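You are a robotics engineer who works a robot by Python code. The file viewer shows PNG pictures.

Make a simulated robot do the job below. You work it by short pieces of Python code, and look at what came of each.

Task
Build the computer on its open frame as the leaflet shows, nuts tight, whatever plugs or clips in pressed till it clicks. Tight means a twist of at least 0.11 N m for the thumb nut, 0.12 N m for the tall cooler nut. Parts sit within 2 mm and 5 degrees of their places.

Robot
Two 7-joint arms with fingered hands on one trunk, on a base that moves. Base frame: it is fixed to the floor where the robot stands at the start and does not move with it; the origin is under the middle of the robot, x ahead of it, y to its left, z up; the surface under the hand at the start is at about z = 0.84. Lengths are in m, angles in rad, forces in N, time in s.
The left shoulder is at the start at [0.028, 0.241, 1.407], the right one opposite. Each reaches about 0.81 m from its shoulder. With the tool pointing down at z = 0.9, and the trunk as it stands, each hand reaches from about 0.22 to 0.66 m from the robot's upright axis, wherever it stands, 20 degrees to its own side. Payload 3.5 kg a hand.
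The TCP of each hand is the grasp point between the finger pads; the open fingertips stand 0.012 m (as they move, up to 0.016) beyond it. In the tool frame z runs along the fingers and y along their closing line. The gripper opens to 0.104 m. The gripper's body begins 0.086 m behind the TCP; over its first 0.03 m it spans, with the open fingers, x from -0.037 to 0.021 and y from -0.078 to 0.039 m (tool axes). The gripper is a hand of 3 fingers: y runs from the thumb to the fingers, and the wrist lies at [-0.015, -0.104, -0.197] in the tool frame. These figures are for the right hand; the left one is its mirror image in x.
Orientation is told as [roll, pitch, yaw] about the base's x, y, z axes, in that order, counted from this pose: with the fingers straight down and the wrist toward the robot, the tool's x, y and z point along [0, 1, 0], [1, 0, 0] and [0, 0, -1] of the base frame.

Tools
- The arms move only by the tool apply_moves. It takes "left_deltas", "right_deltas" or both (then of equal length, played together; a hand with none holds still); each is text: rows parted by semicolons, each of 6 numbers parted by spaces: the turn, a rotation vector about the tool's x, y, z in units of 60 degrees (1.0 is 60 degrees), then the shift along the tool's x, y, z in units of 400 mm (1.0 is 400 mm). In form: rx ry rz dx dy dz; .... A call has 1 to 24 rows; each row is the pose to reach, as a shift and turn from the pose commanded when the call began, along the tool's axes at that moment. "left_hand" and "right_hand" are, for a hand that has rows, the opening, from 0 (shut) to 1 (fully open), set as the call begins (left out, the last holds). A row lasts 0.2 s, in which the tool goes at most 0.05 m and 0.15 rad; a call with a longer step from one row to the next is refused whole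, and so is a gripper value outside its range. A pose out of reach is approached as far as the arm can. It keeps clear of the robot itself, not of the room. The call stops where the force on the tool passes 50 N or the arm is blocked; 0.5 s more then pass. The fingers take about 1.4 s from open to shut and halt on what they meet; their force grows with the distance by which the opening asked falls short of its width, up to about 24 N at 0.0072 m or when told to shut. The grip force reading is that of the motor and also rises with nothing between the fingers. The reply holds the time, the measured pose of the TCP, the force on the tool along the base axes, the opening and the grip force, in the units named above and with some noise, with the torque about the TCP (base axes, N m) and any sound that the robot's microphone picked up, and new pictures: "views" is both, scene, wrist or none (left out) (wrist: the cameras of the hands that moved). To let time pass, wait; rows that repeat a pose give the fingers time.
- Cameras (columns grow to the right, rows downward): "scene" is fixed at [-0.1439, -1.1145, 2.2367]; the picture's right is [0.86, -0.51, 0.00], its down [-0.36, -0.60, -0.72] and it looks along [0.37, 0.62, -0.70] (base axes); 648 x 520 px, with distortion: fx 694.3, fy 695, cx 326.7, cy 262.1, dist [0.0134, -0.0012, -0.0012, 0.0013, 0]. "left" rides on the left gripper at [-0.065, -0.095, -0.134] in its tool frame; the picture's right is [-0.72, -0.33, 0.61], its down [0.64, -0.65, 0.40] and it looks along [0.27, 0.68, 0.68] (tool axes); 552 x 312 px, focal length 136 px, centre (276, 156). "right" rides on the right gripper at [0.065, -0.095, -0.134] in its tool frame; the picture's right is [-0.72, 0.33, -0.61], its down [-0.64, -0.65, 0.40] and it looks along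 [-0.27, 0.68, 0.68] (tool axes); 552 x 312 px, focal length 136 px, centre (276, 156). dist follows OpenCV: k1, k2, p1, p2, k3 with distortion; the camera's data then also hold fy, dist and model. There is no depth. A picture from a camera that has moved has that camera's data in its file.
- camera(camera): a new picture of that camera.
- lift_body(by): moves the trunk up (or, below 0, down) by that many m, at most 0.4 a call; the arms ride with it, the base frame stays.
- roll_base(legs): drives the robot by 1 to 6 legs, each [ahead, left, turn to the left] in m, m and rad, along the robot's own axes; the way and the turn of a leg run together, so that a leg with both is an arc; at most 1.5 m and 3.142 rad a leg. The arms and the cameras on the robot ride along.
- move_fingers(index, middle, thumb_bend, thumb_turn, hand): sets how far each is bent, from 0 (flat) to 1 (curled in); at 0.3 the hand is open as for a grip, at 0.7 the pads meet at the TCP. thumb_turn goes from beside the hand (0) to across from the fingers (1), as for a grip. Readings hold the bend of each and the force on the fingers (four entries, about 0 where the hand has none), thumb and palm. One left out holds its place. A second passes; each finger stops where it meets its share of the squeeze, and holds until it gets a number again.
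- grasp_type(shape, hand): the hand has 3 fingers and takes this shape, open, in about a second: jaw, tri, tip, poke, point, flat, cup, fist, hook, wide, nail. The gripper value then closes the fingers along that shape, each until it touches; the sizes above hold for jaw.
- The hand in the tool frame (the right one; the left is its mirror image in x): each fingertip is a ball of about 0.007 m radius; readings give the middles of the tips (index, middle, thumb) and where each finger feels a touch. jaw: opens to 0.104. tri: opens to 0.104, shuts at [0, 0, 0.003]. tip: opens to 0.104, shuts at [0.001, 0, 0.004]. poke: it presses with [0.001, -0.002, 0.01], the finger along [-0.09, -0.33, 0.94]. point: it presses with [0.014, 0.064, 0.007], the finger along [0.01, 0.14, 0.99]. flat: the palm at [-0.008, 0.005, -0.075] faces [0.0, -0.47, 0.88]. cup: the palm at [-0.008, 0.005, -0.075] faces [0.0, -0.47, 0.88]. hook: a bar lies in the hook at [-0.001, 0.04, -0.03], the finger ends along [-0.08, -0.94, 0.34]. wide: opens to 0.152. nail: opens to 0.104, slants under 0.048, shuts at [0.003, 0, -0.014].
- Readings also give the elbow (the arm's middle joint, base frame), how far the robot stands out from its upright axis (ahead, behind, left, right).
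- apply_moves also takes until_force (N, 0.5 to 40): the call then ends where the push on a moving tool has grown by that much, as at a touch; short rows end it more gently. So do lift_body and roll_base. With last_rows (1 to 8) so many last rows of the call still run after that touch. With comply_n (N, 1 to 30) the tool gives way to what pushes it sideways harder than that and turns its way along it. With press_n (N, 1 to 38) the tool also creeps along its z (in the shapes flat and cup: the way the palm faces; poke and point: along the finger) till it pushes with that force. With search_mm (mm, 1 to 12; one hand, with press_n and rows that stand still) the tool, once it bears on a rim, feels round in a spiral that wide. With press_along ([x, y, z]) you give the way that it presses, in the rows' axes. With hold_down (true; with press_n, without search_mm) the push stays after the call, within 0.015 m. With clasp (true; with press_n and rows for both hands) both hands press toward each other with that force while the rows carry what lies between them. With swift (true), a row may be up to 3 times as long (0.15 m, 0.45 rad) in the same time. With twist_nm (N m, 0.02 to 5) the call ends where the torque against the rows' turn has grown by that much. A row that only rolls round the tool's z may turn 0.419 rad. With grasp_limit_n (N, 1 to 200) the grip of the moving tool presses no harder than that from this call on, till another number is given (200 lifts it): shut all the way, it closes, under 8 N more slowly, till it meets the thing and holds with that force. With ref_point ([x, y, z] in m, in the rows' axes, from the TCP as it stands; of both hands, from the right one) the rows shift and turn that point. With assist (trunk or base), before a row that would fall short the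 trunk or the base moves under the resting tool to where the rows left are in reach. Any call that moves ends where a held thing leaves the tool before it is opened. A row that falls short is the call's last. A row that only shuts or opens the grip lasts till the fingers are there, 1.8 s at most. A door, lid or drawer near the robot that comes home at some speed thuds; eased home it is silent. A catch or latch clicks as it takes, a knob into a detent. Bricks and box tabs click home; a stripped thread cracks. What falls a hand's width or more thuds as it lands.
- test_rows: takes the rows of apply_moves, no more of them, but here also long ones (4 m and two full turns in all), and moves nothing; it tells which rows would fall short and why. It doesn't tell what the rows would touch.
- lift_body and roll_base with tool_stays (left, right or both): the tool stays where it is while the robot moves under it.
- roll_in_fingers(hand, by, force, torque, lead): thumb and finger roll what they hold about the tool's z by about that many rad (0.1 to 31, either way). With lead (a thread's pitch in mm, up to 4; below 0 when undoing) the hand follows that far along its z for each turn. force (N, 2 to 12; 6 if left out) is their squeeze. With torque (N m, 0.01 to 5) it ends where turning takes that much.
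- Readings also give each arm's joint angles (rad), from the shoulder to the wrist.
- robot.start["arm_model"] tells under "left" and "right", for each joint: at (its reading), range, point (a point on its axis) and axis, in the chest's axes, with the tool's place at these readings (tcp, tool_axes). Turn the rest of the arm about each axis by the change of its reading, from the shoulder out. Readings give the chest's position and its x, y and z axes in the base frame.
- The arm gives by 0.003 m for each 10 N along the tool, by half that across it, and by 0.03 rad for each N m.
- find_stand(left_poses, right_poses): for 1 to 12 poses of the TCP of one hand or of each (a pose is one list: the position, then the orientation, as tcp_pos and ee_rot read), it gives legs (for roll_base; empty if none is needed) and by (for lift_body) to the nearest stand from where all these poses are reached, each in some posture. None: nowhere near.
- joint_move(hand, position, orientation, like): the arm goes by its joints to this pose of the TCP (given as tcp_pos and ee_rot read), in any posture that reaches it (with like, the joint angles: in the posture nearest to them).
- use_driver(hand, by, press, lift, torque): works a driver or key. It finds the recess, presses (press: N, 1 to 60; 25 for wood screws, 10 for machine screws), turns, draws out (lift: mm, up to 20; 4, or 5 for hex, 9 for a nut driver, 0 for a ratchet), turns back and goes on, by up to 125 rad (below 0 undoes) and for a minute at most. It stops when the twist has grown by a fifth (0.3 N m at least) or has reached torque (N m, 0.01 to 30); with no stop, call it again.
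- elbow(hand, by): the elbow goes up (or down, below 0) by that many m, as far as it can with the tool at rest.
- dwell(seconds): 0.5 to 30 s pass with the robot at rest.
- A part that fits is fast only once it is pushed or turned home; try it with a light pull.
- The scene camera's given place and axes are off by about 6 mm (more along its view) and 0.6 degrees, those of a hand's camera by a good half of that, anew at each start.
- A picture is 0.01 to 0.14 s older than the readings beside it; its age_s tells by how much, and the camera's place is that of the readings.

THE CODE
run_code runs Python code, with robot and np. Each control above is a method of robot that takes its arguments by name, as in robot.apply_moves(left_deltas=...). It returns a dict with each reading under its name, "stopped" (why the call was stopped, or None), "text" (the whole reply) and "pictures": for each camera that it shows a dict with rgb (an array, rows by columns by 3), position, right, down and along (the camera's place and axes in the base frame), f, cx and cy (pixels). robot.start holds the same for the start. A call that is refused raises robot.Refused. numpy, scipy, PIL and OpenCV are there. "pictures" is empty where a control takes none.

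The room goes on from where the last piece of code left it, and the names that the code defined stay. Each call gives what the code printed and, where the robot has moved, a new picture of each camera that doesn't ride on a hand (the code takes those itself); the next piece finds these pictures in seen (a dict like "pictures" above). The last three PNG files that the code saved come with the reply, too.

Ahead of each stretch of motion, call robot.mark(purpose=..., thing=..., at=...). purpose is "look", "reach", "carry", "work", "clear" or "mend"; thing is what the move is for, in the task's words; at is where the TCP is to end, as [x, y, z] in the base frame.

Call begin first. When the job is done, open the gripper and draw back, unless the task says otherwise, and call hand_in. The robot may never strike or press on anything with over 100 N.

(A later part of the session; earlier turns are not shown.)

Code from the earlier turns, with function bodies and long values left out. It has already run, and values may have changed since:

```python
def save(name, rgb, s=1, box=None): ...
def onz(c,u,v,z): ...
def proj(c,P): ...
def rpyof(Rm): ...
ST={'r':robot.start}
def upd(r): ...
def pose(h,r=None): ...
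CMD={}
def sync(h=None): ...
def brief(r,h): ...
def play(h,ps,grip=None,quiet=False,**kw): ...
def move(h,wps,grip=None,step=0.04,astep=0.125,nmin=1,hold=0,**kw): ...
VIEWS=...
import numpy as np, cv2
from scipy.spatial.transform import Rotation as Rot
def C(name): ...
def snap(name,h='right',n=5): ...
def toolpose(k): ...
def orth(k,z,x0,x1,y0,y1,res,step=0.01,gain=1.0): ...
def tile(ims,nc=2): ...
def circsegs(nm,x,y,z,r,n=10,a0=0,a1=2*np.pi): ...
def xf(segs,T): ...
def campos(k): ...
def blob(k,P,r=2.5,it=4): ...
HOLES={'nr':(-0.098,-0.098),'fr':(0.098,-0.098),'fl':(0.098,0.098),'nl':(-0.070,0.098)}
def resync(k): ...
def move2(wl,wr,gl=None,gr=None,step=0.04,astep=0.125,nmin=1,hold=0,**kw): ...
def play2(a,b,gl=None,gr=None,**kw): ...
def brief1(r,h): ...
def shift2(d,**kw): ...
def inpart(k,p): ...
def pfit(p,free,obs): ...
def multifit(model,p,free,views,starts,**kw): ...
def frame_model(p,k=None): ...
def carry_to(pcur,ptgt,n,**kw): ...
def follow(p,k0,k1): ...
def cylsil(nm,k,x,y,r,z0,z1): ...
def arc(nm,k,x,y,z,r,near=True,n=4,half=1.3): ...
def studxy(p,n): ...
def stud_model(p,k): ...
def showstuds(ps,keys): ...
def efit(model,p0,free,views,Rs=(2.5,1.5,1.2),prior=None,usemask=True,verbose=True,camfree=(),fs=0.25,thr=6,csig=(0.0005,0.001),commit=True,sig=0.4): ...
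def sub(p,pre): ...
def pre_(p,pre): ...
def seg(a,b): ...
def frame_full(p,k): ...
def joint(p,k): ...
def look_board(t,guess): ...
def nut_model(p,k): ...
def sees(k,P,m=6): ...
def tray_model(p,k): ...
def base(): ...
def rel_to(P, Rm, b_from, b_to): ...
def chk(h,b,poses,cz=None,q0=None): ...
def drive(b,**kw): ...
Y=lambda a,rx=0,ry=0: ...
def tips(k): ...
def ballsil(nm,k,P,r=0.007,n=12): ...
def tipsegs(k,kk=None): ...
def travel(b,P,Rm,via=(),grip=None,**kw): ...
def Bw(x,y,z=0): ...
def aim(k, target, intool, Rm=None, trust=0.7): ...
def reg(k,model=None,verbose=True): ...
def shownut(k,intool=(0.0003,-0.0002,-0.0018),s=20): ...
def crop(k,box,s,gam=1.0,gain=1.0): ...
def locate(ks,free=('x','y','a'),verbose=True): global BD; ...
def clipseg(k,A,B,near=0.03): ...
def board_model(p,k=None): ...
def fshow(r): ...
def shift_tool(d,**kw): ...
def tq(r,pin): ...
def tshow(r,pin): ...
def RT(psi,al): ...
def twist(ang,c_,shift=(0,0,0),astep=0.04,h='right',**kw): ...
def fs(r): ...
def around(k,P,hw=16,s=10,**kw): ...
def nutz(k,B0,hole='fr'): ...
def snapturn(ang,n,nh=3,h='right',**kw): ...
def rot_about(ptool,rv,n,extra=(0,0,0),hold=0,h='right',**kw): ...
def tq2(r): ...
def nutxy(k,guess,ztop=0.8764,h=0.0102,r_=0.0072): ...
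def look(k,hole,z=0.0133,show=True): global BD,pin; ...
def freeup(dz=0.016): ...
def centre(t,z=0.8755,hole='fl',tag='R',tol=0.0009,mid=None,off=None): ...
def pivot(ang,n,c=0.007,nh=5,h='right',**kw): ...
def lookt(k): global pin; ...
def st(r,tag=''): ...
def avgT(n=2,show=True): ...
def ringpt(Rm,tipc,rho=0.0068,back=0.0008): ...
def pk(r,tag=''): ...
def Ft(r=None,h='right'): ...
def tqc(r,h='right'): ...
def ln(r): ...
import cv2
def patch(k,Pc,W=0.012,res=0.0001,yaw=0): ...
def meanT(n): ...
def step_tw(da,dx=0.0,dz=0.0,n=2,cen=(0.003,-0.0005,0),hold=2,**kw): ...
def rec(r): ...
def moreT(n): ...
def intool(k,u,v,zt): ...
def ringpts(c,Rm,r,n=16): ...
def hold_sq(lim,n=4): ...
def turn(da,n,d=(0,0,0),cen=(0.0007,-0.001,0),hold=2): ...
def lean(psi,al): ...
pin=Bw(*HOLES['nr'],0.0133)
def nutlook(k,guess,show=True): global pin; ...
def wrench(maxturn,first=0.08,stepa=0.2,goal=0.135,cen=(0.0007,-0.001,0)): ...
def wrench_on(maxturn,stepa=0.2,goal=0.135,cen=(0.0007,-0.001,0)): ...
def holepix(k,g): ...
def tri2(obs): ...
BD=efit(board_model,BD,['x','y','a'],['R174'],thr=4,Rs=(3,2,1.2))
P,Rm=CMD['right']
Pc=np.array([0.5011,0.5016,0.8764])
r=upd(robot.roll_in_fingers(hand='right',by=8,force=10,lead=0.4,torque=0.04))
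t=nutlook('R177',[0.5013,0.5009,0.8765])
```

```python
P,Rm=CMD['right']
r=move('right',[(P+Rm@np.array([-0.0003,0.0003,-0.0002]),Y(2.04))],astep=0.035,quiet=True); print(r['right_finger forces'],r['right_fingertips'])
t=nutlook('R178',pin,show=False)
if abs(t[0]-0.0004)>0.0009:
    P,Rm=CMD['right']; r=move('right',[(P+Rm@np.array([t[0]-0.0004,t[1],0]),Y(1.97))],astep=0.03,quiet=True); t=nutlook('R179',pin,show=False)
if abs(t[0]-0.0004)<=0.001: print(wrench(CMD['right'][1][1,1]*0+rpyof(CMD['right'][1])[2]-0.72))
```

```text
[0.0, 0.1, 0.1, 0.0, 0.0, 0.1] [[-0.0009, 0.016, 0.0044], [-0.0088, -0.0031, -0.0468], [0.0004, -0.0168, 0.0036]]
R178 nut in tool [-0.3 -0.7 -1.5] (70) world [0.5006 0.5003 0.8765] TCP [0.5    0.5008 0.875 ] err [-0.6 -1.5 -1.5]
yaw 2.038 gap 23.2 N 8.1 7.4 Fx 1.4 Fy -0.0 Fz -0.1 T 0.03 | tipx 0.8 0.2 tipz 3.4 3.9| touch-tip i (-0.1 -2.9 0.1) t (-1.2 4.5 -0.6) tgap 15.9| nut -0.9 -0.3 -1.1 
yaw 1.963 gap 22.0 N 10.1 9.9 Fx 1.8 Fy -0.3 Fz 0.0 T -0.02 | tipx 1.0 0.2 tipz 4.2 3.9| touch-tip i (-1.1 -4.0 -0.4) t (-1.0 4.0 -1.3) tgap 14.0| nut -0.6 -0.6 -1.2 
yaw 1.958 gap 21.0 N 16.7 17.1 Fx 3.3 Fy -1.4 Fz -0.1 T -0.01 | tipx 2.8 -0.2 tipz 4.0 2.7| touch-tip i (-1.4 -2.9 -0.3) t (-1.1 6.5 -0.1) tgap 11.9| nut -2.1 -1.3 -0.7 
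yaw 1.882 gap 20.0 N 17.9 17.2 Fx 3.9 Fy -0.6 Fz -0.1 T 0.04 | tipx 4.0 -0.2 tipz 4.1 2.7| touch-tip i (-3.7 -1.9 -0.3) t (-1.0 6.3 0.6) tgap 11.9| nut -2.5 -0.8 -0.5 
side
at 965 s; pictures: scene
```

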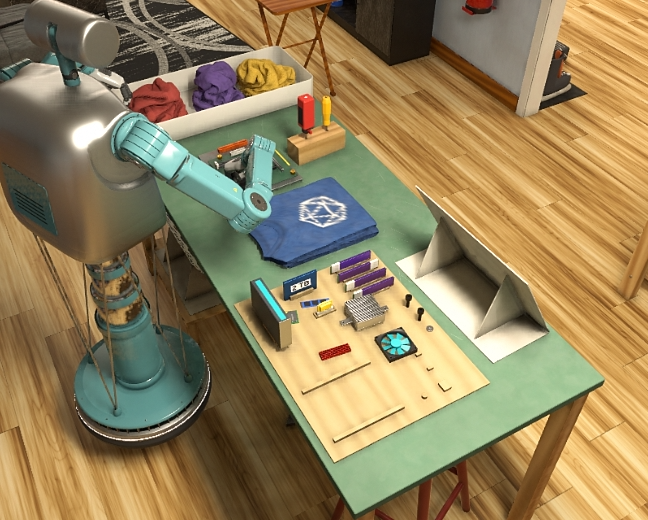

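```python
P,Rm=CMD['right']
r=play('right',[(P,Rm)]*1,grip=0.19,quiet=True)
Pc=P+Y(2.05)@np.array([-0.0010,-0.0005,-0.0005])
r=move('right',[(Pc,Y(2.19))],astep=0.1,quiet=True)
r=move('right',[(Pc,Y(2.07))],astep=0.035,quiet=True); print(r['right_finger forces'],r['right_fingertips'])
t=nutlook('R180',pin,show=False)
if abs(t[0]-0.0007)>0.0005:
    P,Rm=CMD['right']; r=move('right',[(P+Rm@np.array([t[0]-0.0007,t[1],0]),Y(2.0))],astep=0.03,quiet=True); t=nutlook('R181',pin,show=False)
if abs(t[0]-0.0007)<=0.0006: print(wrench(rpyof(CMD['right'][1])[2]-0.72))
```

```text
[0.1, 0.0, 0.1, 0.1, 0.0, 0.1] [[0.0001, 0.0174, 0.0035], [-0.0086, -0.0035, -0.047], [-0.0001, -0.0178, 0.0032]]
R180 nut in tool [-2.1 -1.7  0.8] (82) world [0.5036 0.5006 0.8765] TCP [0.5009 0.5011 0.8773] err [-0.1 -0.8  0.5]
R181 nut in tool [ 1.1 -0.2  0.6] (62) world [0.5032 0.4999 0.8765] TCP [0.5042 0.5006 0.8771] err [-0.2 -1.2  0.3]
yaw 2.001 gap 23.5 N 13.1 14.3 Fx -0.3 Fy -0.6 Fz 0.1 T -0.07 | tipx 1.2 0.1 tipz 4.4 3.0| touch-tip i (-1.0 -3.5 -0.1) t (0.3 5.5 0.3) tgap 14.5| nut 1.0 -0.1 0.3 
yaw 1.923 gap 23.5 N 12.6 13.6 Fx -0.8 Fy -1.0 Fz 0.2 T -0.03 | tipx 1.2 0.1 tipz 4.4 3.0| touch-tip i (-0.6 -3.9 0.5) t (-0.8 5.0 0.0) tgap 14.7| nut 0.8 -0.5 0.1 
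yaw 1.923 gap 21.8 N 18.0 19.5 Fx -0.8 Fy -1.4 Fz -0.2 T -0.07 | tipx 2.2 -0.1 tipz 3.9 3.2| touch-tip i (-0.9 -4.1 0.1) t (-0.2 3.8 -0.7) tgap 14.0| nut 1.1 -0.1 0.3 
yaw 1.839 gap 21.8 N 17.1 18.9 Fx -1.5 Fy -1.6 Fz -0.2 T -0.01 | tipx 2.2 -0.1 tipz 3.9 3.2| touch-tip i (-0.4 -3.8 0.7) t (0.7 3.9 -0.6) tgap 14.2| nut 0.9 -0.1 0.4 
yaw 1.839 gap 23.1 N 21.3 22.9 Fx -1.8 Fy -1.9 Fz -0.0 T 0.00 | tipx 1.7 -0.4 tipz 3.6 2.7| touch-tip i (-0.8 -4.1 -0.6) t (-0.3 5.2 0.6) tgap 13.9| nut 0.7 -0.3 0.3 
yaw 1.642 gap 22.8 N 24.8 23.2 Fx 2.0 Fy 1.5 Fz 0.2 T 0.10 | tipx 1.7 -0.7 tipz 3.6 4.0| touch-tip i (-2.2 -3.9 0.5) t (-0.1 6.1 -0.4) tgap 12.8| nut 1.8 -0.1 0.4 
yaw 1.561 gap 22.1 N 23.6 24.6 Fx 0.8 Fy -0.7 Fz -0.0 T 0.07 | tipx 1.7 -2.0 tipz 3.6 3.1| touch-tip i (-0.1 -5.2 0.8) t (0.9 4.4 -0.5) tgap 12.8| nut 1.7 -0.5 0.1 
yaw 1.364 gap 22.2 N 25.0 24.3 Fx -1.1 Fy 1.2 Fz 0.3 T 0.17 | tipx 1.7 -0.9 tipz 3.6 3.3| touch-tip i (-1.3 -4.1 0.1) t (1.5 3.8 -0.4) tgap 14.3| nut 1.8 -0.5 0.2 
yaw 1.364 gap 22.2 N 25.0 24.5 Fx -0.8 Fy 0.8 Fz 0.3 T 0.18 | tipx 1.7 -0.9 tipz 3.6 3.3| touch-tip i (-1.5 -5.0 1.1) t (0.9 3.7 -0.4) tgap 13.5| nut 1.8 -0.6 0.2 
     T [0.17, 0.1, 0.18] mean 0.150
tight
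at 981 s; pictures: scene
```

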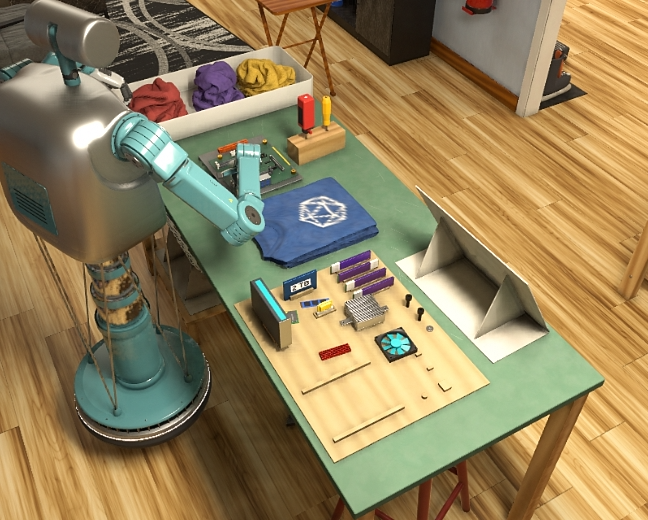

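```python
F,n,tp=turn(0.035,2,(0,0,0)); moreT(2)
```

```text
yaw 1.331 gap 22.4 N 23.5 23.7 Fx -2.2 Fy 0.6 Fz 0.3 T 0.13 | tipx 1.7 1.7 tipz 3.6 2.8| touch-tip i (-1.3 -3.9 0.3) t (0.0 4.5 0.3) tgap 14.1| nut 2.2 -0.3 0.2 
yaw 1.331 gap 22.4 N 23.5 23.5 Fx -1.5 Fy 0.4 Fz 0.0 T 0.18 | tipx 1.7 1.7 tipz 3.6 2.8| touch-tip i (-1.7 -4.7 0.8) t (0.6 4.2 0.2) tgap 13.7| nut 2.2 -0.3 0.2 
     T [0.13, 0.16, 0.18] mean 0.157
at 983 s; pictures: scene
```

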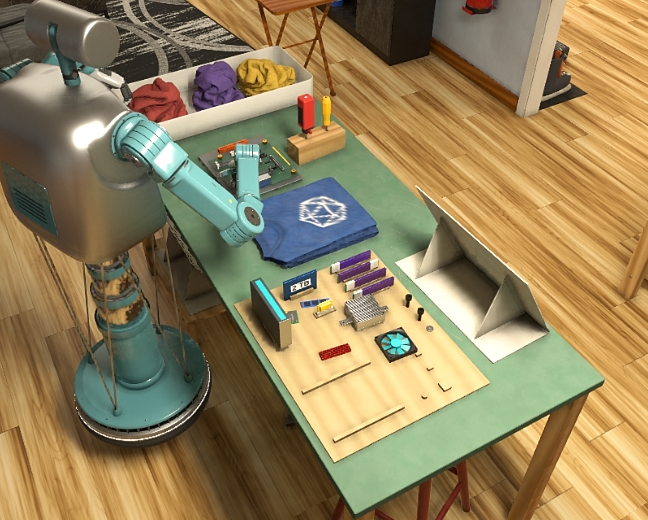

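```python
P,Rm=CMD['right']
robot.mark(purpose='clear',thing='thumb nut',at=[0.53,0.47,0.96])
r=play('right',[(P,Rm)]*2,grip=0.19,quiet=True); print(r['right_gripper_width'],r['right_finger forces'],r['right_ft_torque'])
r=move('right',[(P+[0,0,0.04],Rm),(np.array([0.54,0.47,0.965]),Y(0.8))],step=0.03,quiet=True); print(r['stopped'])
snap('R182'); BD=efit(board_model,BD,['x','y','a'],['R182'],thr=4,Rs=(5,3,2,1.2))
BDS={}
def fitb(k,p0):
    BDS[k]=efit(board_model,dict(BD,**p0),['x','y','a'],[k],thr=4,Rs=(5,3,2,1.2),verbose=False); return BDS[k]
for k in ['R125']: fitb(k,dict(x=0.5905,y=0.5879,a=-0.028))
for k in ['R131','R134','R135','R136','R139','R143','R147','R149','R153']: fitb(k,dict(x=0.598,y=0.5997,a=0.012))
for k,v in BDS.items(): print(k,np.round([v['x'],v['y'],v['a']],4))
def Bk(k,x,y,z):
    b=BDS.get(k,BD); return np.array([b['x'],b['y'],b['z']])+Rot.from_euler('z',b['a']).as_matrix()@np.array([x,y,z])
def bortho(k,z,x0,x1,y0,y1,res,gam=0.6,step=0.01):
    cc=C(k); xs=np.arange(x1,x0,-res); ys=np.arange(y1,y0,-res); X,Yy=np.meshgrid(xs,ys,indexing='ij')
    b=BDS.get(k,BD); Pw=np.array([b['x'],b['y'],b['z']])+np.stack([X,Yy,np.full_like(X,z)],-1).reshape(-1,3)@Rot.from_euler('z',b['a']).as_matrix().T
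    u=np.array(proj(cc,Pw)).reshape(*X.shape,2).astype(np.float32); im=cv2.remap(np.asarray(cc['rgb'],np.float32),u[...,0],u[...,1],cv2.INTER_CUBIC)
    im=(np.clip(im/255,0,1)**gam*255).astype(np.uint8).copy()
    for x in np.arange(np.ceil(x0/step)*step,x1,step):
        i=int((x1-x)/res); cv2.putText(im,'%d'%round(x*1e3),(0,i+4),0,0.35,(255,255,0),1)
        for y in np.arange(np.ceil(y0/step)*step,y1,step): cv2.circle(im,(int((y1-y)/res),i),1,(255,0,255),-1)
    for y in np.arange(np.ceil(y0/step)*step,y1,step): cv2.putText(im,'%d'%round(y*1e3),(int((y1-y)/res)-8,10),0,0.35,(255,255,0),1)
    cv2.putText(im,k,(im.shape[1]-45,im.shape[0]-5),0,0.4,(255,255,255),1); return im
save('a.png',tile([bortho(k,0.003,0.03,0.08,-0.06,0.06,0.0002) for k in ['R125','R134','R131','R136','R139','R182']],2))
```

```text
0.0177 [0.0, 0.1, 0.0, 0.1, 0.1, 0.0] [0.04, -0.04, -0.02]
None
n 166 med px 0.139 x=0.5991(0.1) y=0.5995(0.1) a=0.0209(1.5)
R125 [ 0.5905  0.5879 -0.0286]
R131 [0.5982 0.6002 0.0153]
R134 [0.5971 0.5996 0.0168]
R135 [0.5978 0.5986 0.0087]
R136 [0.598  0.5987 0.0103]
R139 [0.5984 0.5996 0.0115]
R143 [0.5976 0.6001 0.015 ]
R147 [0.5977 0.5997 0.0118]
R149 [0.5978 0.6002 0.0118]
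R153 [0.5986 0.5995 0.0085]
at 987 s; pictures: scene, a.png
```

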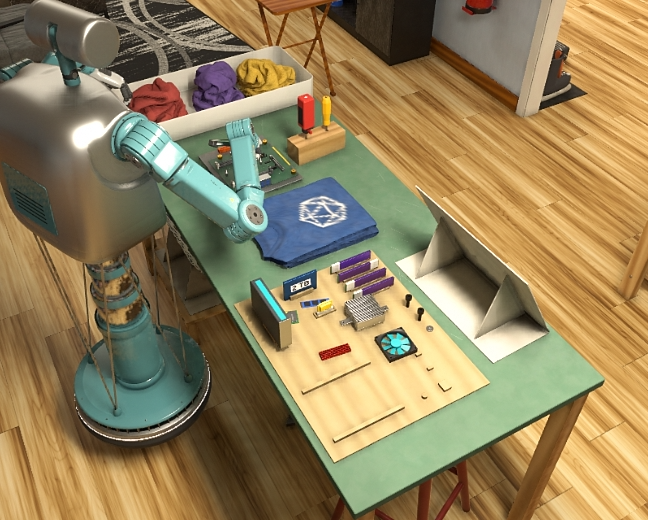

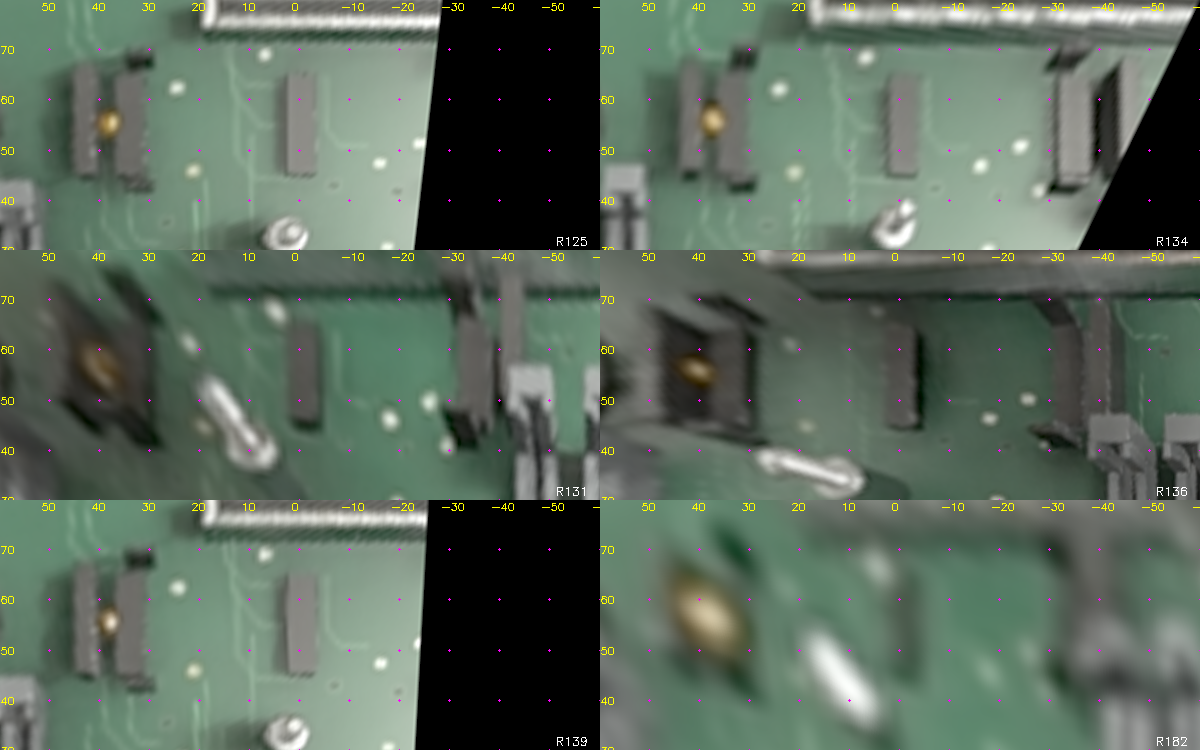

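```python
def bcrop(k,pb,hw,s,gam=0.5,hh=None):
    u=np.ravel(proj(C(k),Bk(k,*pb))); hh=hh or hw; return crop(k,(int(u[0])-hw,int(u[1])-hh,int(u[0])+hw,int(u[1])+hh),s,gam=gam)
save('a.png',tile([bcrop(k,(0.055,-0.038,0.004),28,10) for k in ['R131','R136','R134','R135']],2))
save('b.png',tile([bcrop(k,(0.055,0.038,0.004),20,14) for k in ['R131','R136','R134','R125']],2))
for k in VIEWS:
    if VIEWS[k][0]=='scene' or not k[1:].rstrip('ab').isdigit() or int(k[1:].rstrip('ab'))<24: continue
    c=VIEWS[k][1]; P=Bw(0.055,-0.04,0.004); d=np.linalg.norm(np.array(c['position'])-P); u=np.ravel(proj(C(k),P))
    if d<0.2 and 5<u[0]<547 and 5<u[1]<307 and (P-c['position'])@np.array(c['along'])>0: print(k,round(d,3),u.round(0),(np.array(c['position'])-P).round(3),end=' | ')
```

```text
R33 0.194 [234. 143.] [-0.084 -0.087  0.152] | R34 0.189 [236. 140.] [-0.084 -0.087  0.145] | R34b 0.189 [236. 140.] [-0.084 -0.087  0.145] | R35 0.186 [237. 139.] [-0.083 -0.088  0.141] | R36 0.15 [220. 221.] [-0.004  0.048  0.143] | R39 0.192 [243. 138.] [-0.085 -0.099  0.141] | R40 0.193 [242. 137.] [-0.084 -0.102  0.141] | R41 0.154 [205. 178.] [-0.055  0.014  0.143] | R42 0.154 [205. 177.] [-0.056  0.012  0.143] | R44 0.192 [242. 138.] [-0.083 -0.1    0.141] | R45 0.145 [197. 216.] [-0.011  0.03   0.141] | R48 0.193 [238. 136.] [-0.079 -0.102  0.144] | R49 0.193 [237. 139.] [-0.079 -0.099  0.146] | R50 0.192 [238. 135.] [-0.078 -0.102  0.143] | R51 0.194 [234. 130.] [-0.074 -0.108  0.144] | R52 0.196 [234. 128.] [-0.074 -0.111  0.143] | R53 0.194 [234. 131.] [-0.074 -0.109  0.144] | R54 0.195 [242. 137.] [-0.085 -0.102  0.144] | R55 0.195 [242. 137.] [-0.085 -0.101  0.144] | R56 0.193 [242. 139.] [-0.084 -0.099  0.143] | R57 0.193 [242. 139.] [-0.084 -0.099  0.143] | R62 0.195 [226. 144.] [-0.092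 -0.071  0.157] | R63 0.193 [228. 141.] [-0.093 -0.072  0.153] | R64 0.185 [232. 138.] [-0.094 -0.071  0.142] | R65 0.184 [230. 137.] [-0.093 -0.072  0.142] | R66 0.154 [199. 174.] [-0.056  0.005  0.144] | R67 0.154 [198. 174.] [-0.055  0.004  0.144] | R68 0.147 [200. 217.] [-0.008  0.033  0.143] | R71 0.171 [215. 148.] [-0.085 -0.04   0.144] | R75 0.163 [206. 151.] [-0.078 -0.024  0.141] | R78 0.18 [225. 139.] [-0.094 -0.059  0.142] | R81 0.181 [223. 136.] [-0.093 -0.062  0.142] | R98 0.183 [233. 284.] [-0.077  0.043  0.16 ] | R99 0.174 [233. 292.] [-0.075  0.042  0.151] | R100 0.183 [258. 298.] [-0.084  0.062  0.15 ] | R110 0.18 [383. 244.] [-0.064  0.058  0.158] | R111 0.166 [392. 238.] [-0.064  0.06   0.141] | R112 0.165 [388. 236.] [-0.064  0.057  0.14 ] | R113 0.164 [388. 236.] [-0.064  0.057  0.14 ] | R114 0.184 [379. 195.] [-0.081  0.088  0.14 ] | R126 0.174 [233. 235.] [-0.071 -0.006  0.159] | R127 0.164 [234. 242.] [-0.069  0.     0.148] | R128 0.167 [234. 235.] [-0.069 -0.006  0.152] | R129 0.159 [238. 235.] [-0.07  -0.009  0.142] | R130 0.139 [288. 233.] [-0.115 -0.018  0.076] | R131 0.156 [267. 237.] [-0.114 -0.021  0.104] | R132 0.142 [282. 259.] [-0.11 -0.    0.09] | R133 0.134 [294. 263.] [-0.11   0.004  0.077] | R135 0.114 [226. 244.] [-0.051 -0.04   0.093] | R136 0.114 [225. 244.] [-0.051 -0.04   0.094] | R137 0.103 [243. 230.] [-0.054 -0.045  0.076] | R138 0.097 [255. 215.] [-0.054 -0.052  0.062] | R148 0.184 [233. 139.] [-0.064 -0.097  0.142] |
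at 987 s; pictures: a.png, b.png
```

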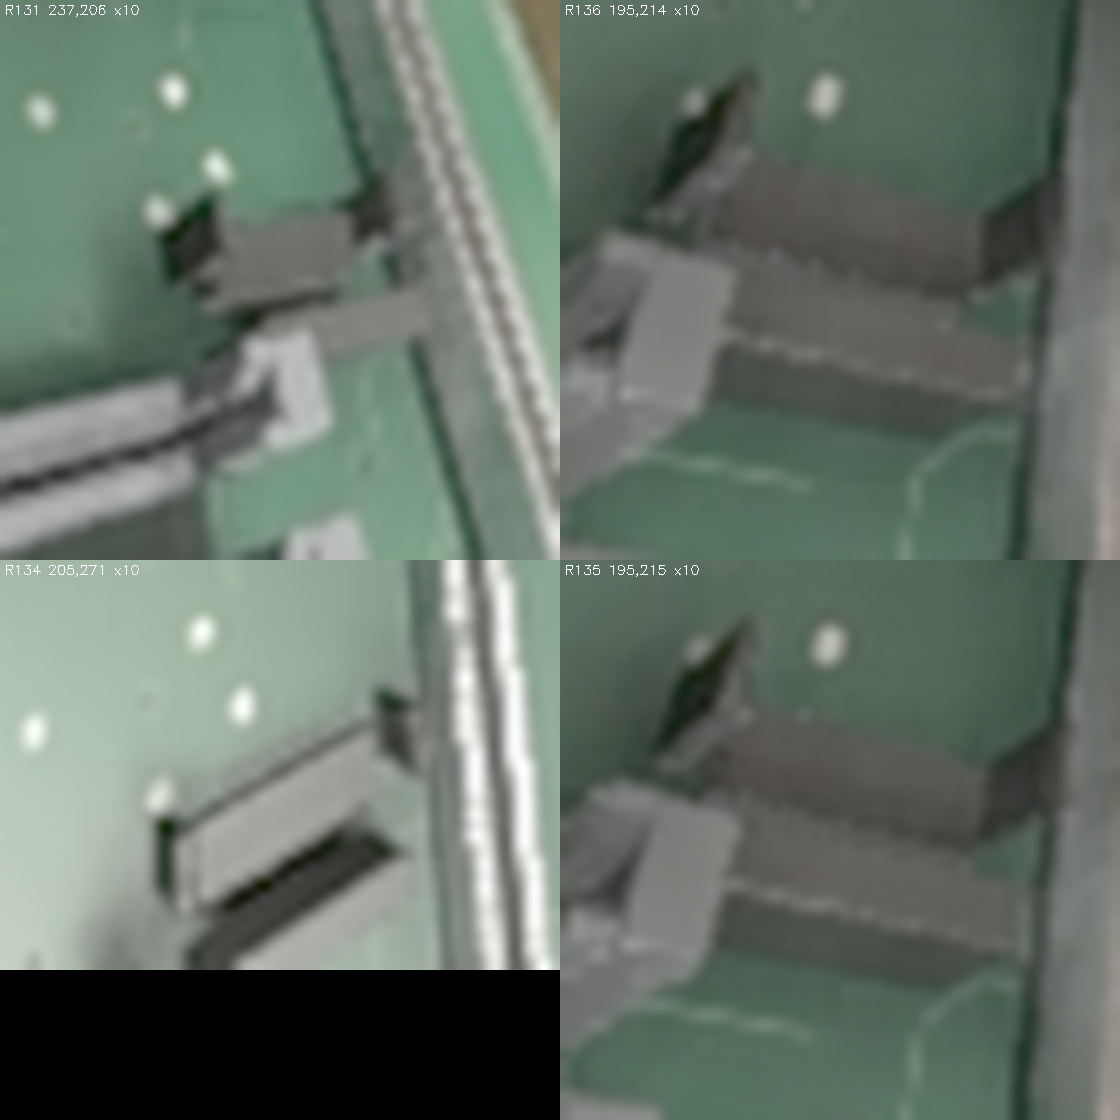

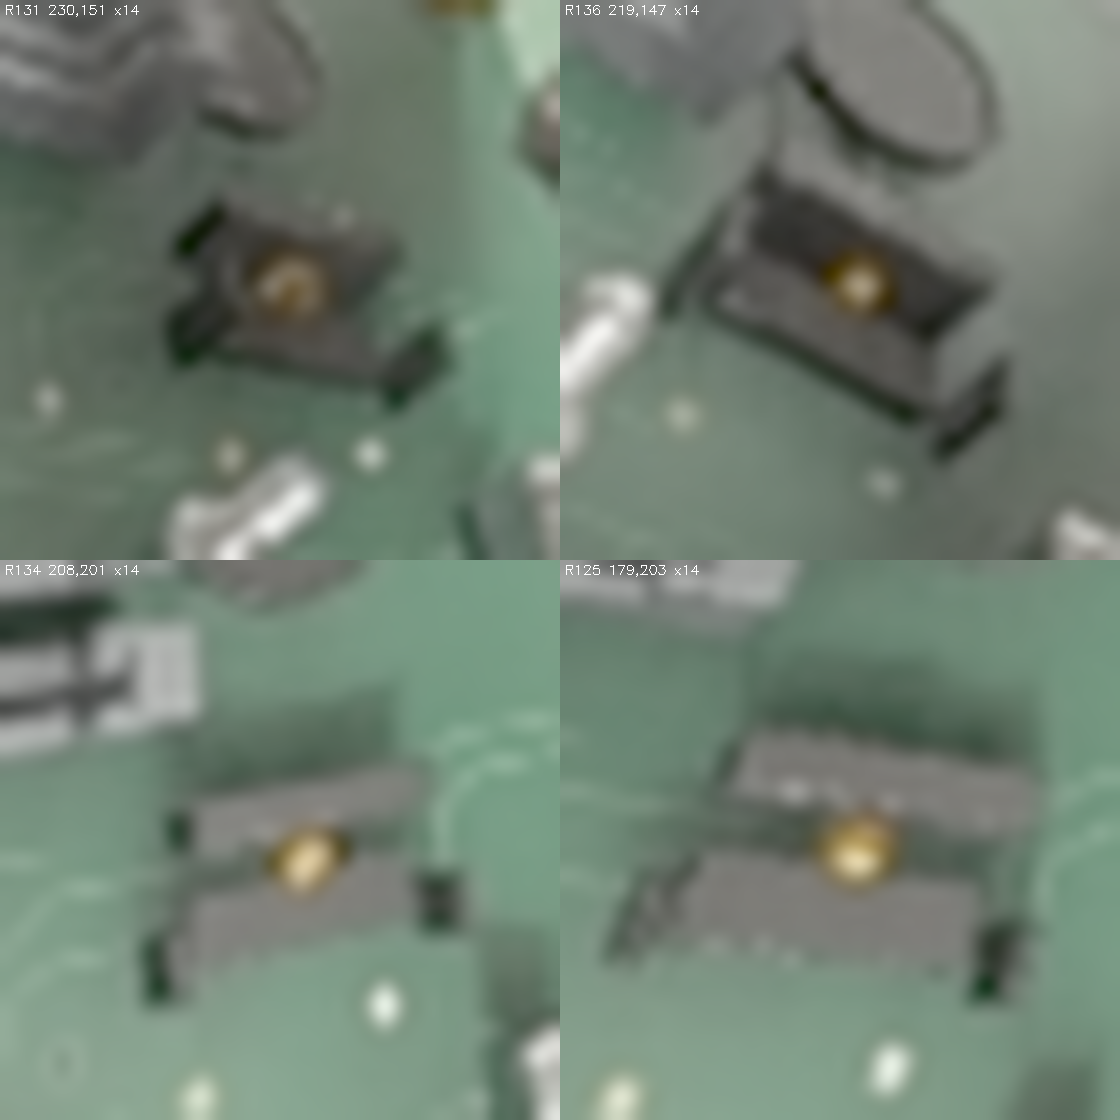

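```python
for k,p0 in [('R36',{}),('R45',{}),('R66',{}),('R68',{}),('R41',{}),('R137',{}),('R138',{}),('R130',{}),('R133',{})]:
    best=None
    for p in [dict(x=0.586,y=0.594,a=0),dict(x=0.590,y=0.590,a=-0.03),dict(x=0.5915,y=0.5875,a=-0.026),dict(x=0.598,y=0.5995,a=0.012)]:
        if int(k[1:])>130 and p['x']<0.595: continue
        if int(k[1:])==130 and p['x']!=0.5915: continue
        if int(k[1:])<100 and p['x']>0.595: continue
        b=efit(board_model,dict(BD,**p),['x','y','a'],[k],thr=4,Rs=(8,5,3,2,1.2),verbose=(k in('R36','R45','R66','R68','R41')))
        BDS[k]=b
        if int(k[1:])<100: break
    print(k,np.round([b['x'],b['y'],b['a']],4))
save('a.png',tile([bortho(k,0.0075,0.035,0.075,-0.055,0.055,0.0002) for k in ['R36','R45','R66','R41','R125','R134','R136','R138']],2))
```

```text
n 126 med px 0.319 x=0.5868(0.1) y=0.5931(0.1) a=0.0082(1.2)
R36 [0.5868 0.5931 0.0082]
n 112 med px 0.188 x=0.5862(0.0) y=0.5883(0.2) a=-0.0219(1.0)
R45 [ 0.5862  0.5883 -0.0219]
n 226 med px 0.183 x=0.5865(0.0) y=0.5885(0.1) a=-0.0555(0.8)
R66 [ 0.5865  0.5885 -0.0555]
n 117 med px 0.211 x=0.5870(0.1) y=0.5861(0.2) a=-0.0521(1.1)
R68 [ 0.587   0.5861 -0.0521]
n 209 med px 0.101 x=0.5862(0.0) y=0.5949(0.1) a=-0.0188(0.7)
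R41 [ 0.5862  0.5949 -0.0188]
R137 [0.5979 0.5992 0.014 ]
R138 [0.597  0.6007 0.0158]
R130 [ 0.5917  0.5879 -0.026 ]
R133 [0.5981 0.6    0.0114]
at 987 s; pictures: a.png
```

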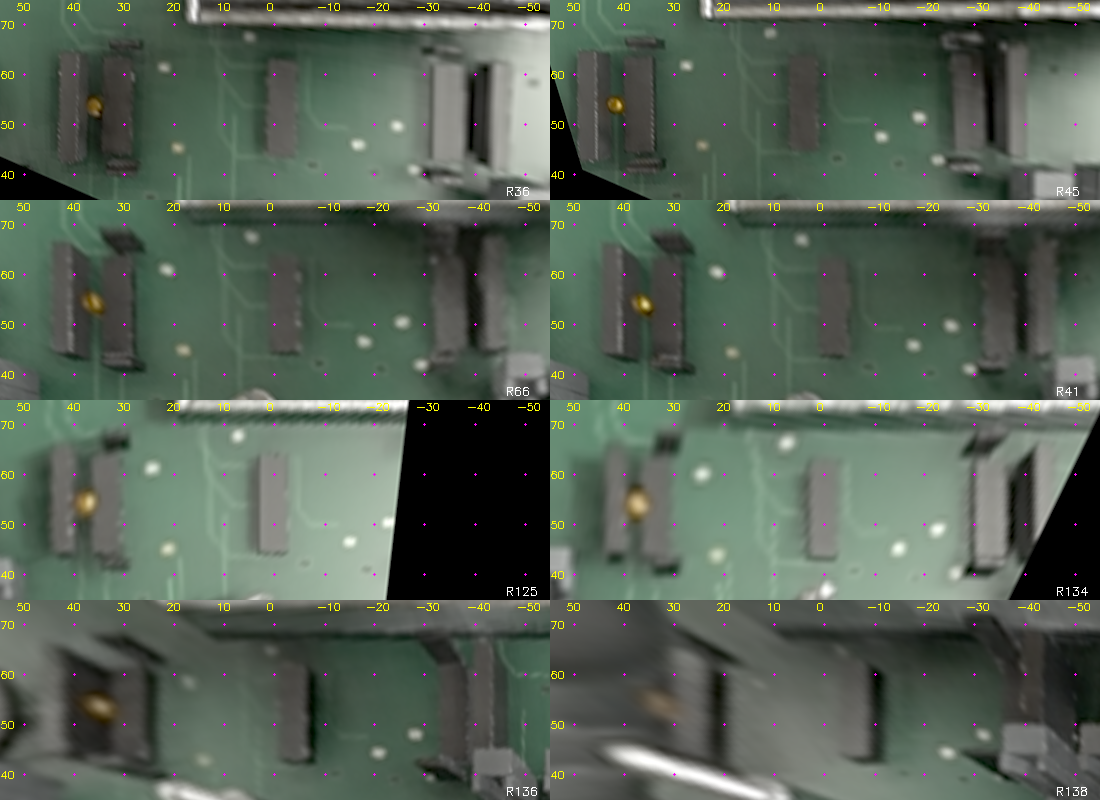

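```python
def sideview(k,x=0.002,y0=-0.08,y1=0.09,z0=-0.11,z1=0.02,res=0.0003,gam=0.5):
    cc=C(k); P,Ra=toolpose(k); ys=np.arange(y0,y1,res); zs=np.arange(z0,z1,res); Z,Yy=np.meshgrid(zs,ys,indexing='ij')
    Pw=P+np.stack([np.full_like(Z,x),Yy,Z],-1).reshape(-1,3)@Ra.T
    u=np.array(proj(cc,Pw)).reshape(*Z.shape,2).astype(np.float32); im=cv2.remap(np.asarray(cc['rgb'],np.float32),u[...,0],u[...,1],cv2.INTER_CUBIC)
    im=(np.clip(im/255,0,1)**gam*255).astype(np.uint8).copy()
    for z in np.arange(z0,z1,0.01):
        i=int((z-z0)/res); cv2.putText(im,'%d'%round(z*1e3),(0,i+4),0,0.33,(255,255,0),1)
        for y in np.arange(y0,y1,0.01): cv2.circle(im,(int((y-y0)/res),i),1,(255,0,255),-1)
    for y in np.arange(y0,y1,0.02): cv2.putText(im,'%d'%round(y*1e3),(int((y-y0)/res)-8,10),0,0.33,(255,255,0),1)
    cv2.putText(im,k,(im.shape[1]-45,im.shape[0]-5),0,0.4,(255,255,255),1); return im
snap('L182','left'); snap('S182','scene',8)
save('a.png',tile([sideview(k) for k in ['R140','R144','R143','R150']],2))
P,Ra=pose('right'); u=np.ravel(proj(C('L182'),P)); print(u)
Pl,_=pose('left'); ul=np.ravel(proj(C('S182'),Pl)); print(ul)
save('b.png',crop('L182',(0,0,552,312),2))
```

```text
[319.0156  36.658 ]
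[116.1419 107.0762]
at 987 s; pictures: a.png, b.png
```

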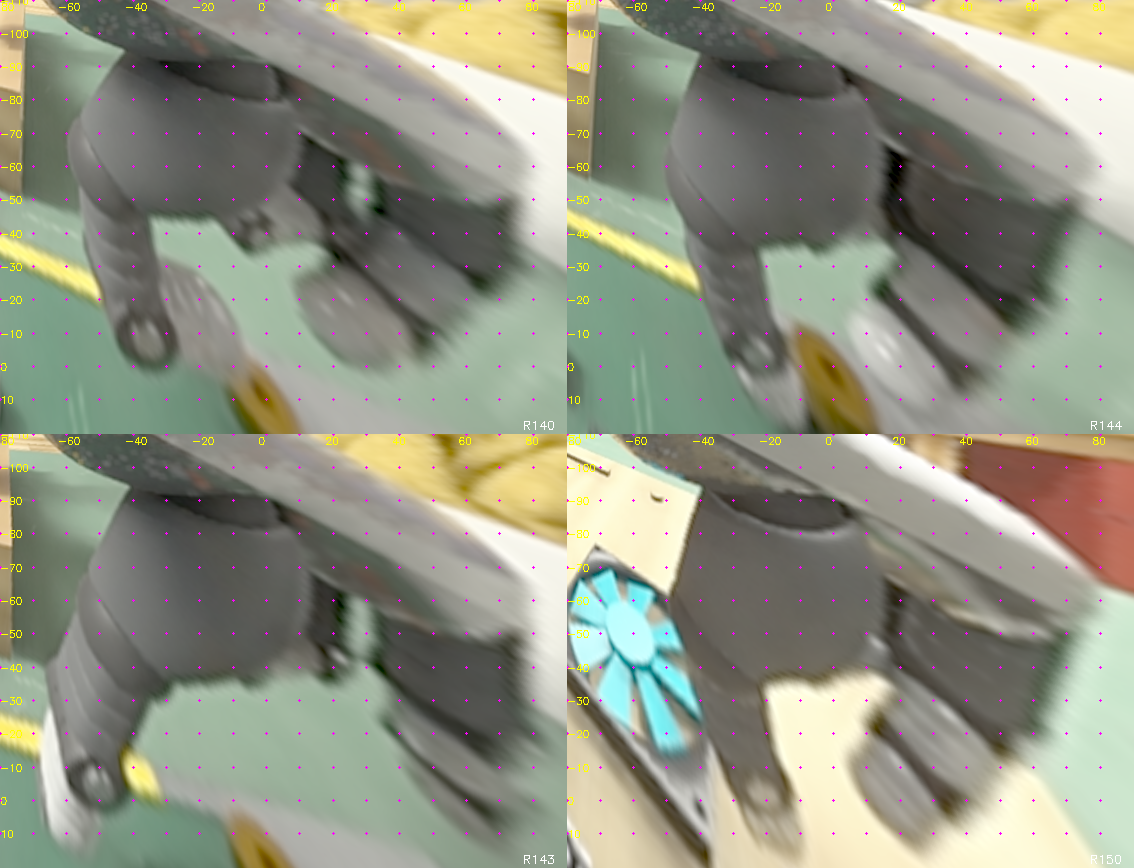

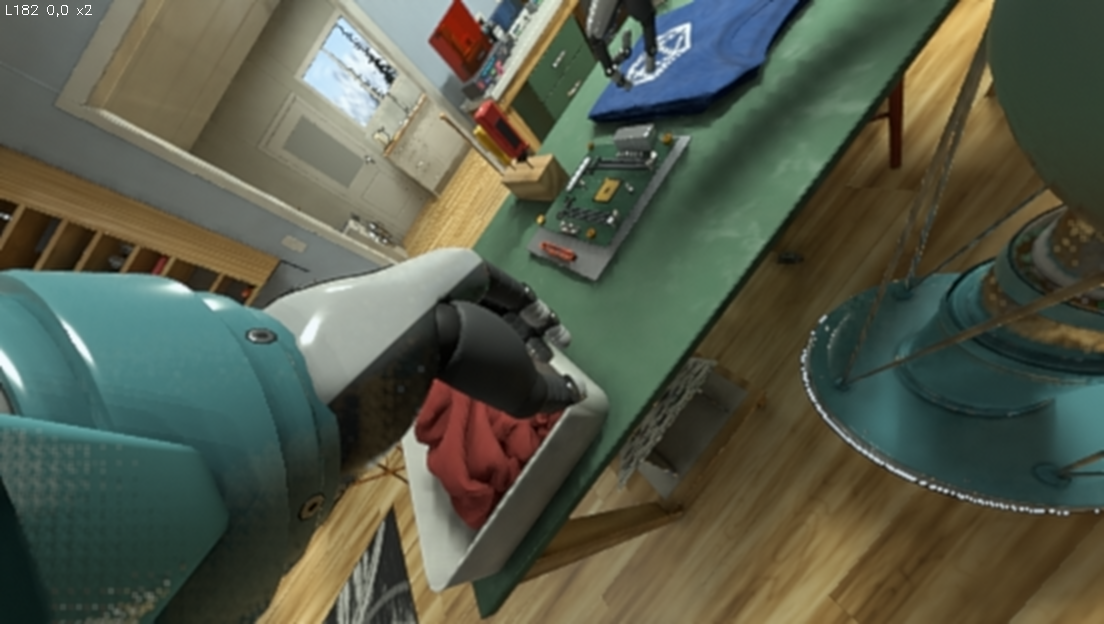

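```python
save('a.png',orth('R85',0.8490,0.35,0.55,-0.09,0.06,0.00016,step=0.01))
save('b.png',orth('R84',0.8490,0.35,0.55,-0.09,0.06,0.00016,step=0.01))
for k in VIEWS:
    if VIEWS[k][0]=='scene': continue
    c=VIEWS[k][1]; P=np.array([0.44,-0.015,0.85]); d=np.linalg.norm(np.array(c['position'])-P); u=np.ravel(proj(C(k),P))
    if d<0.3 and 5<u[0]<547 and 5<u[1]<307 and (P-c['position'])@np.array(c['along'])>0: print(k,round(d,3),u.round(0),(np.array(c['position'])-P).round(3),end=' | ')
```

```text
R27 0.259 [263. 134.] [-0.096 -0.171  0.169] | R28 0.242 [271. 127.] [-0.095 -0.171  0.143] | R29 0.241 [271. 128.] [-0.096 -0.169  0.143] | R30 0.256 [264. 135.] [-0.097 -0.169  0.166] | R84 0.263 [154. 171.] [ 0.074 -0.04   0.249] | R85 0.186 [152. 148.] [ 0.073 -0.038  0.167] | R86 0.166 [152. 141.] [ 0.07  -0.036  0.146] | R87 0.26 [152. 170.] [ 0.076 -0.039  0.246] | R152 0.258 [ 38. 241.] [ 0.029 -0.073  0.245] | R159 0.297 [277. 215.] [-0.131  0.193  0.183] | R160 0.248 [298. 207.] [-0.133  0.17   0.123] | R161 0.248 [298. 207.] [-0.132  0.17   0.123] |
at 987 s; pictures: a.png, b.png
```

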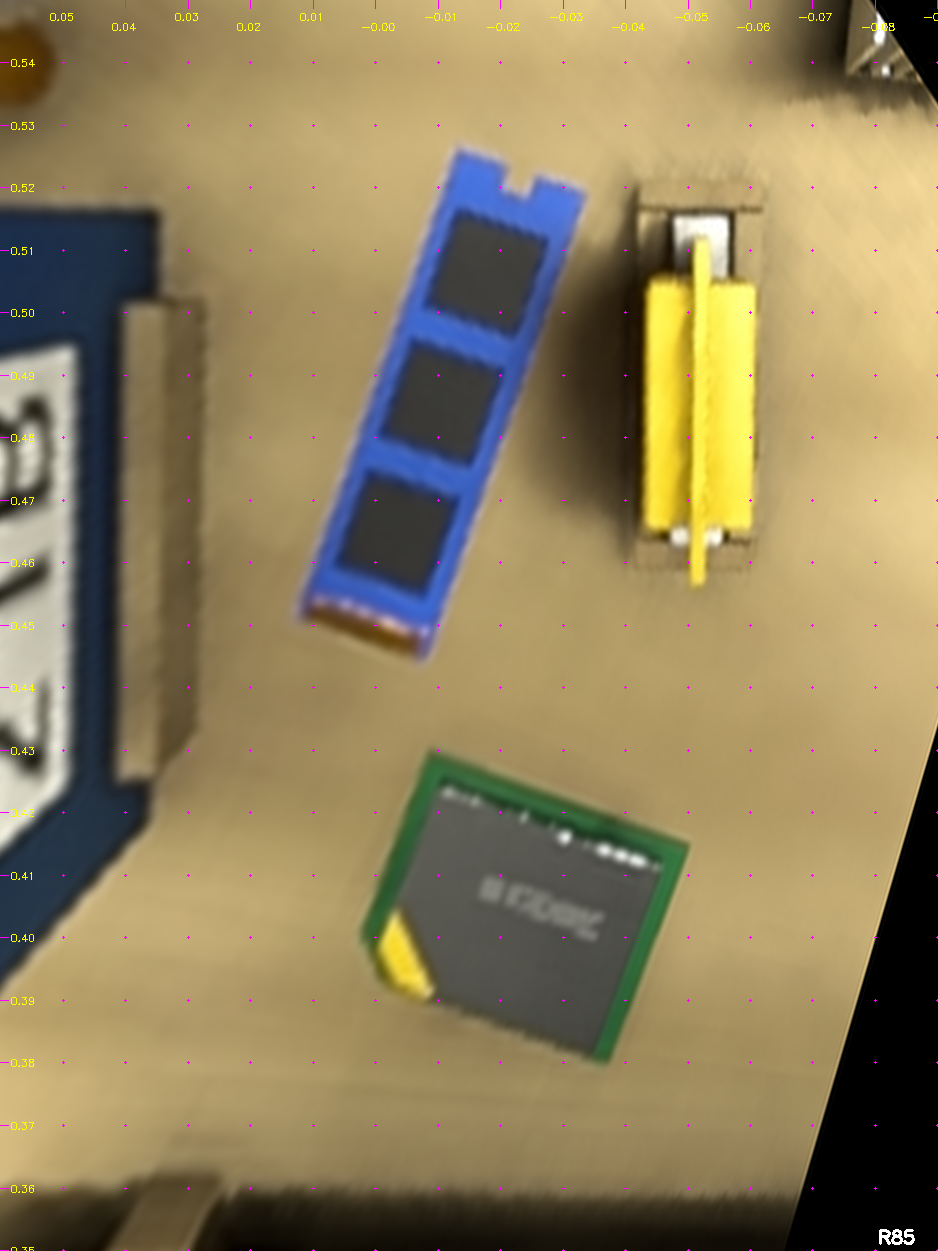

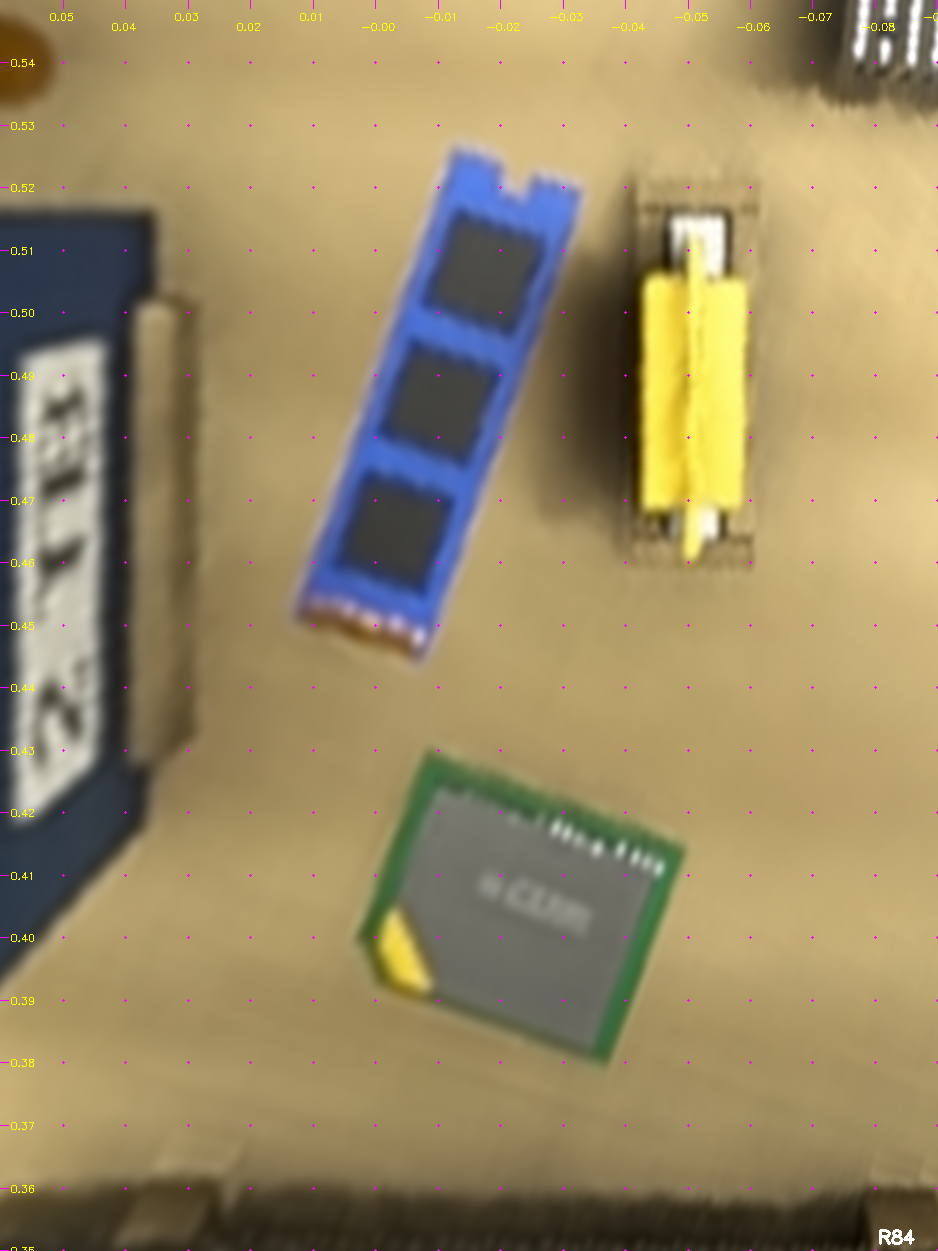

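```python
M2=np.array([0.4854,-0.0106,0.8475]); psi=-0.328; Rm=Y(psi)
chk('right',(0.04,0.28,0.1),[(M2+[0,0,0.09],Rm),(M2+[0,0,0.011],Rm)])
robot.mark(purpose='reach',thing='M.2 stick',at=(M2+[0,0,0.011]).round(3).tolist())
r=drive((0.04,0.28,0.1))
r=move('right',[(M2+[0,0.03,0.115],Y(-0.15)),(M2+[0,0,0.095],Rm),(M2+[0,0,0.04],Rm)],grip=0.86,quiet=True); print(r['stopped'],r['right_gripper_width'],r['right_fingertips'],r['right_finger forces'])
snap('R183'); save('a.png',crop('R183',(140,60,420,300),4))
save('b.png',orth('R183',0.8490,0.42,0.55,-0.07,0.05,0.00016,step=0.01))
```

```text
[ 0.485 -0.011  0.938] err 0.0 [ 0.12  0.72 -0.25  2.15  0.25 -1.56  0.92] marg 0.36 elb [ 0.16 -0.14  1.06]
   [ 0.485 -0.011  0.858] err 0.0 [ 0.03  0.67 -0.32  1.97  0.12 -1.32  0.95] marg 0.54 elb [ 0.14 -0.13  1.04]
base [0.0388, 0.2776, 0.101] stop None
    right P [0.4951 0.1338 0.9654] rpy [0.001 0.004 0.508] F [0.3, 0.8, 0.5] T [-0.04, -0.04, 0.01] w 0.0177 gf 0.0 [0.0, 0.0, 0.0, 0.1, 0.0, 0.0]
None 0.0897 [[0.0005, 0.0517, 0.0035], [-0.0089, -0.0046, -0.0481], [-0.0005, -0.0518, 0.0036]] [0.0, 0.0, 0.0, 0.0, 0.1, 0.1]
at 991 s; pictures: scene, a.png, b.png
```

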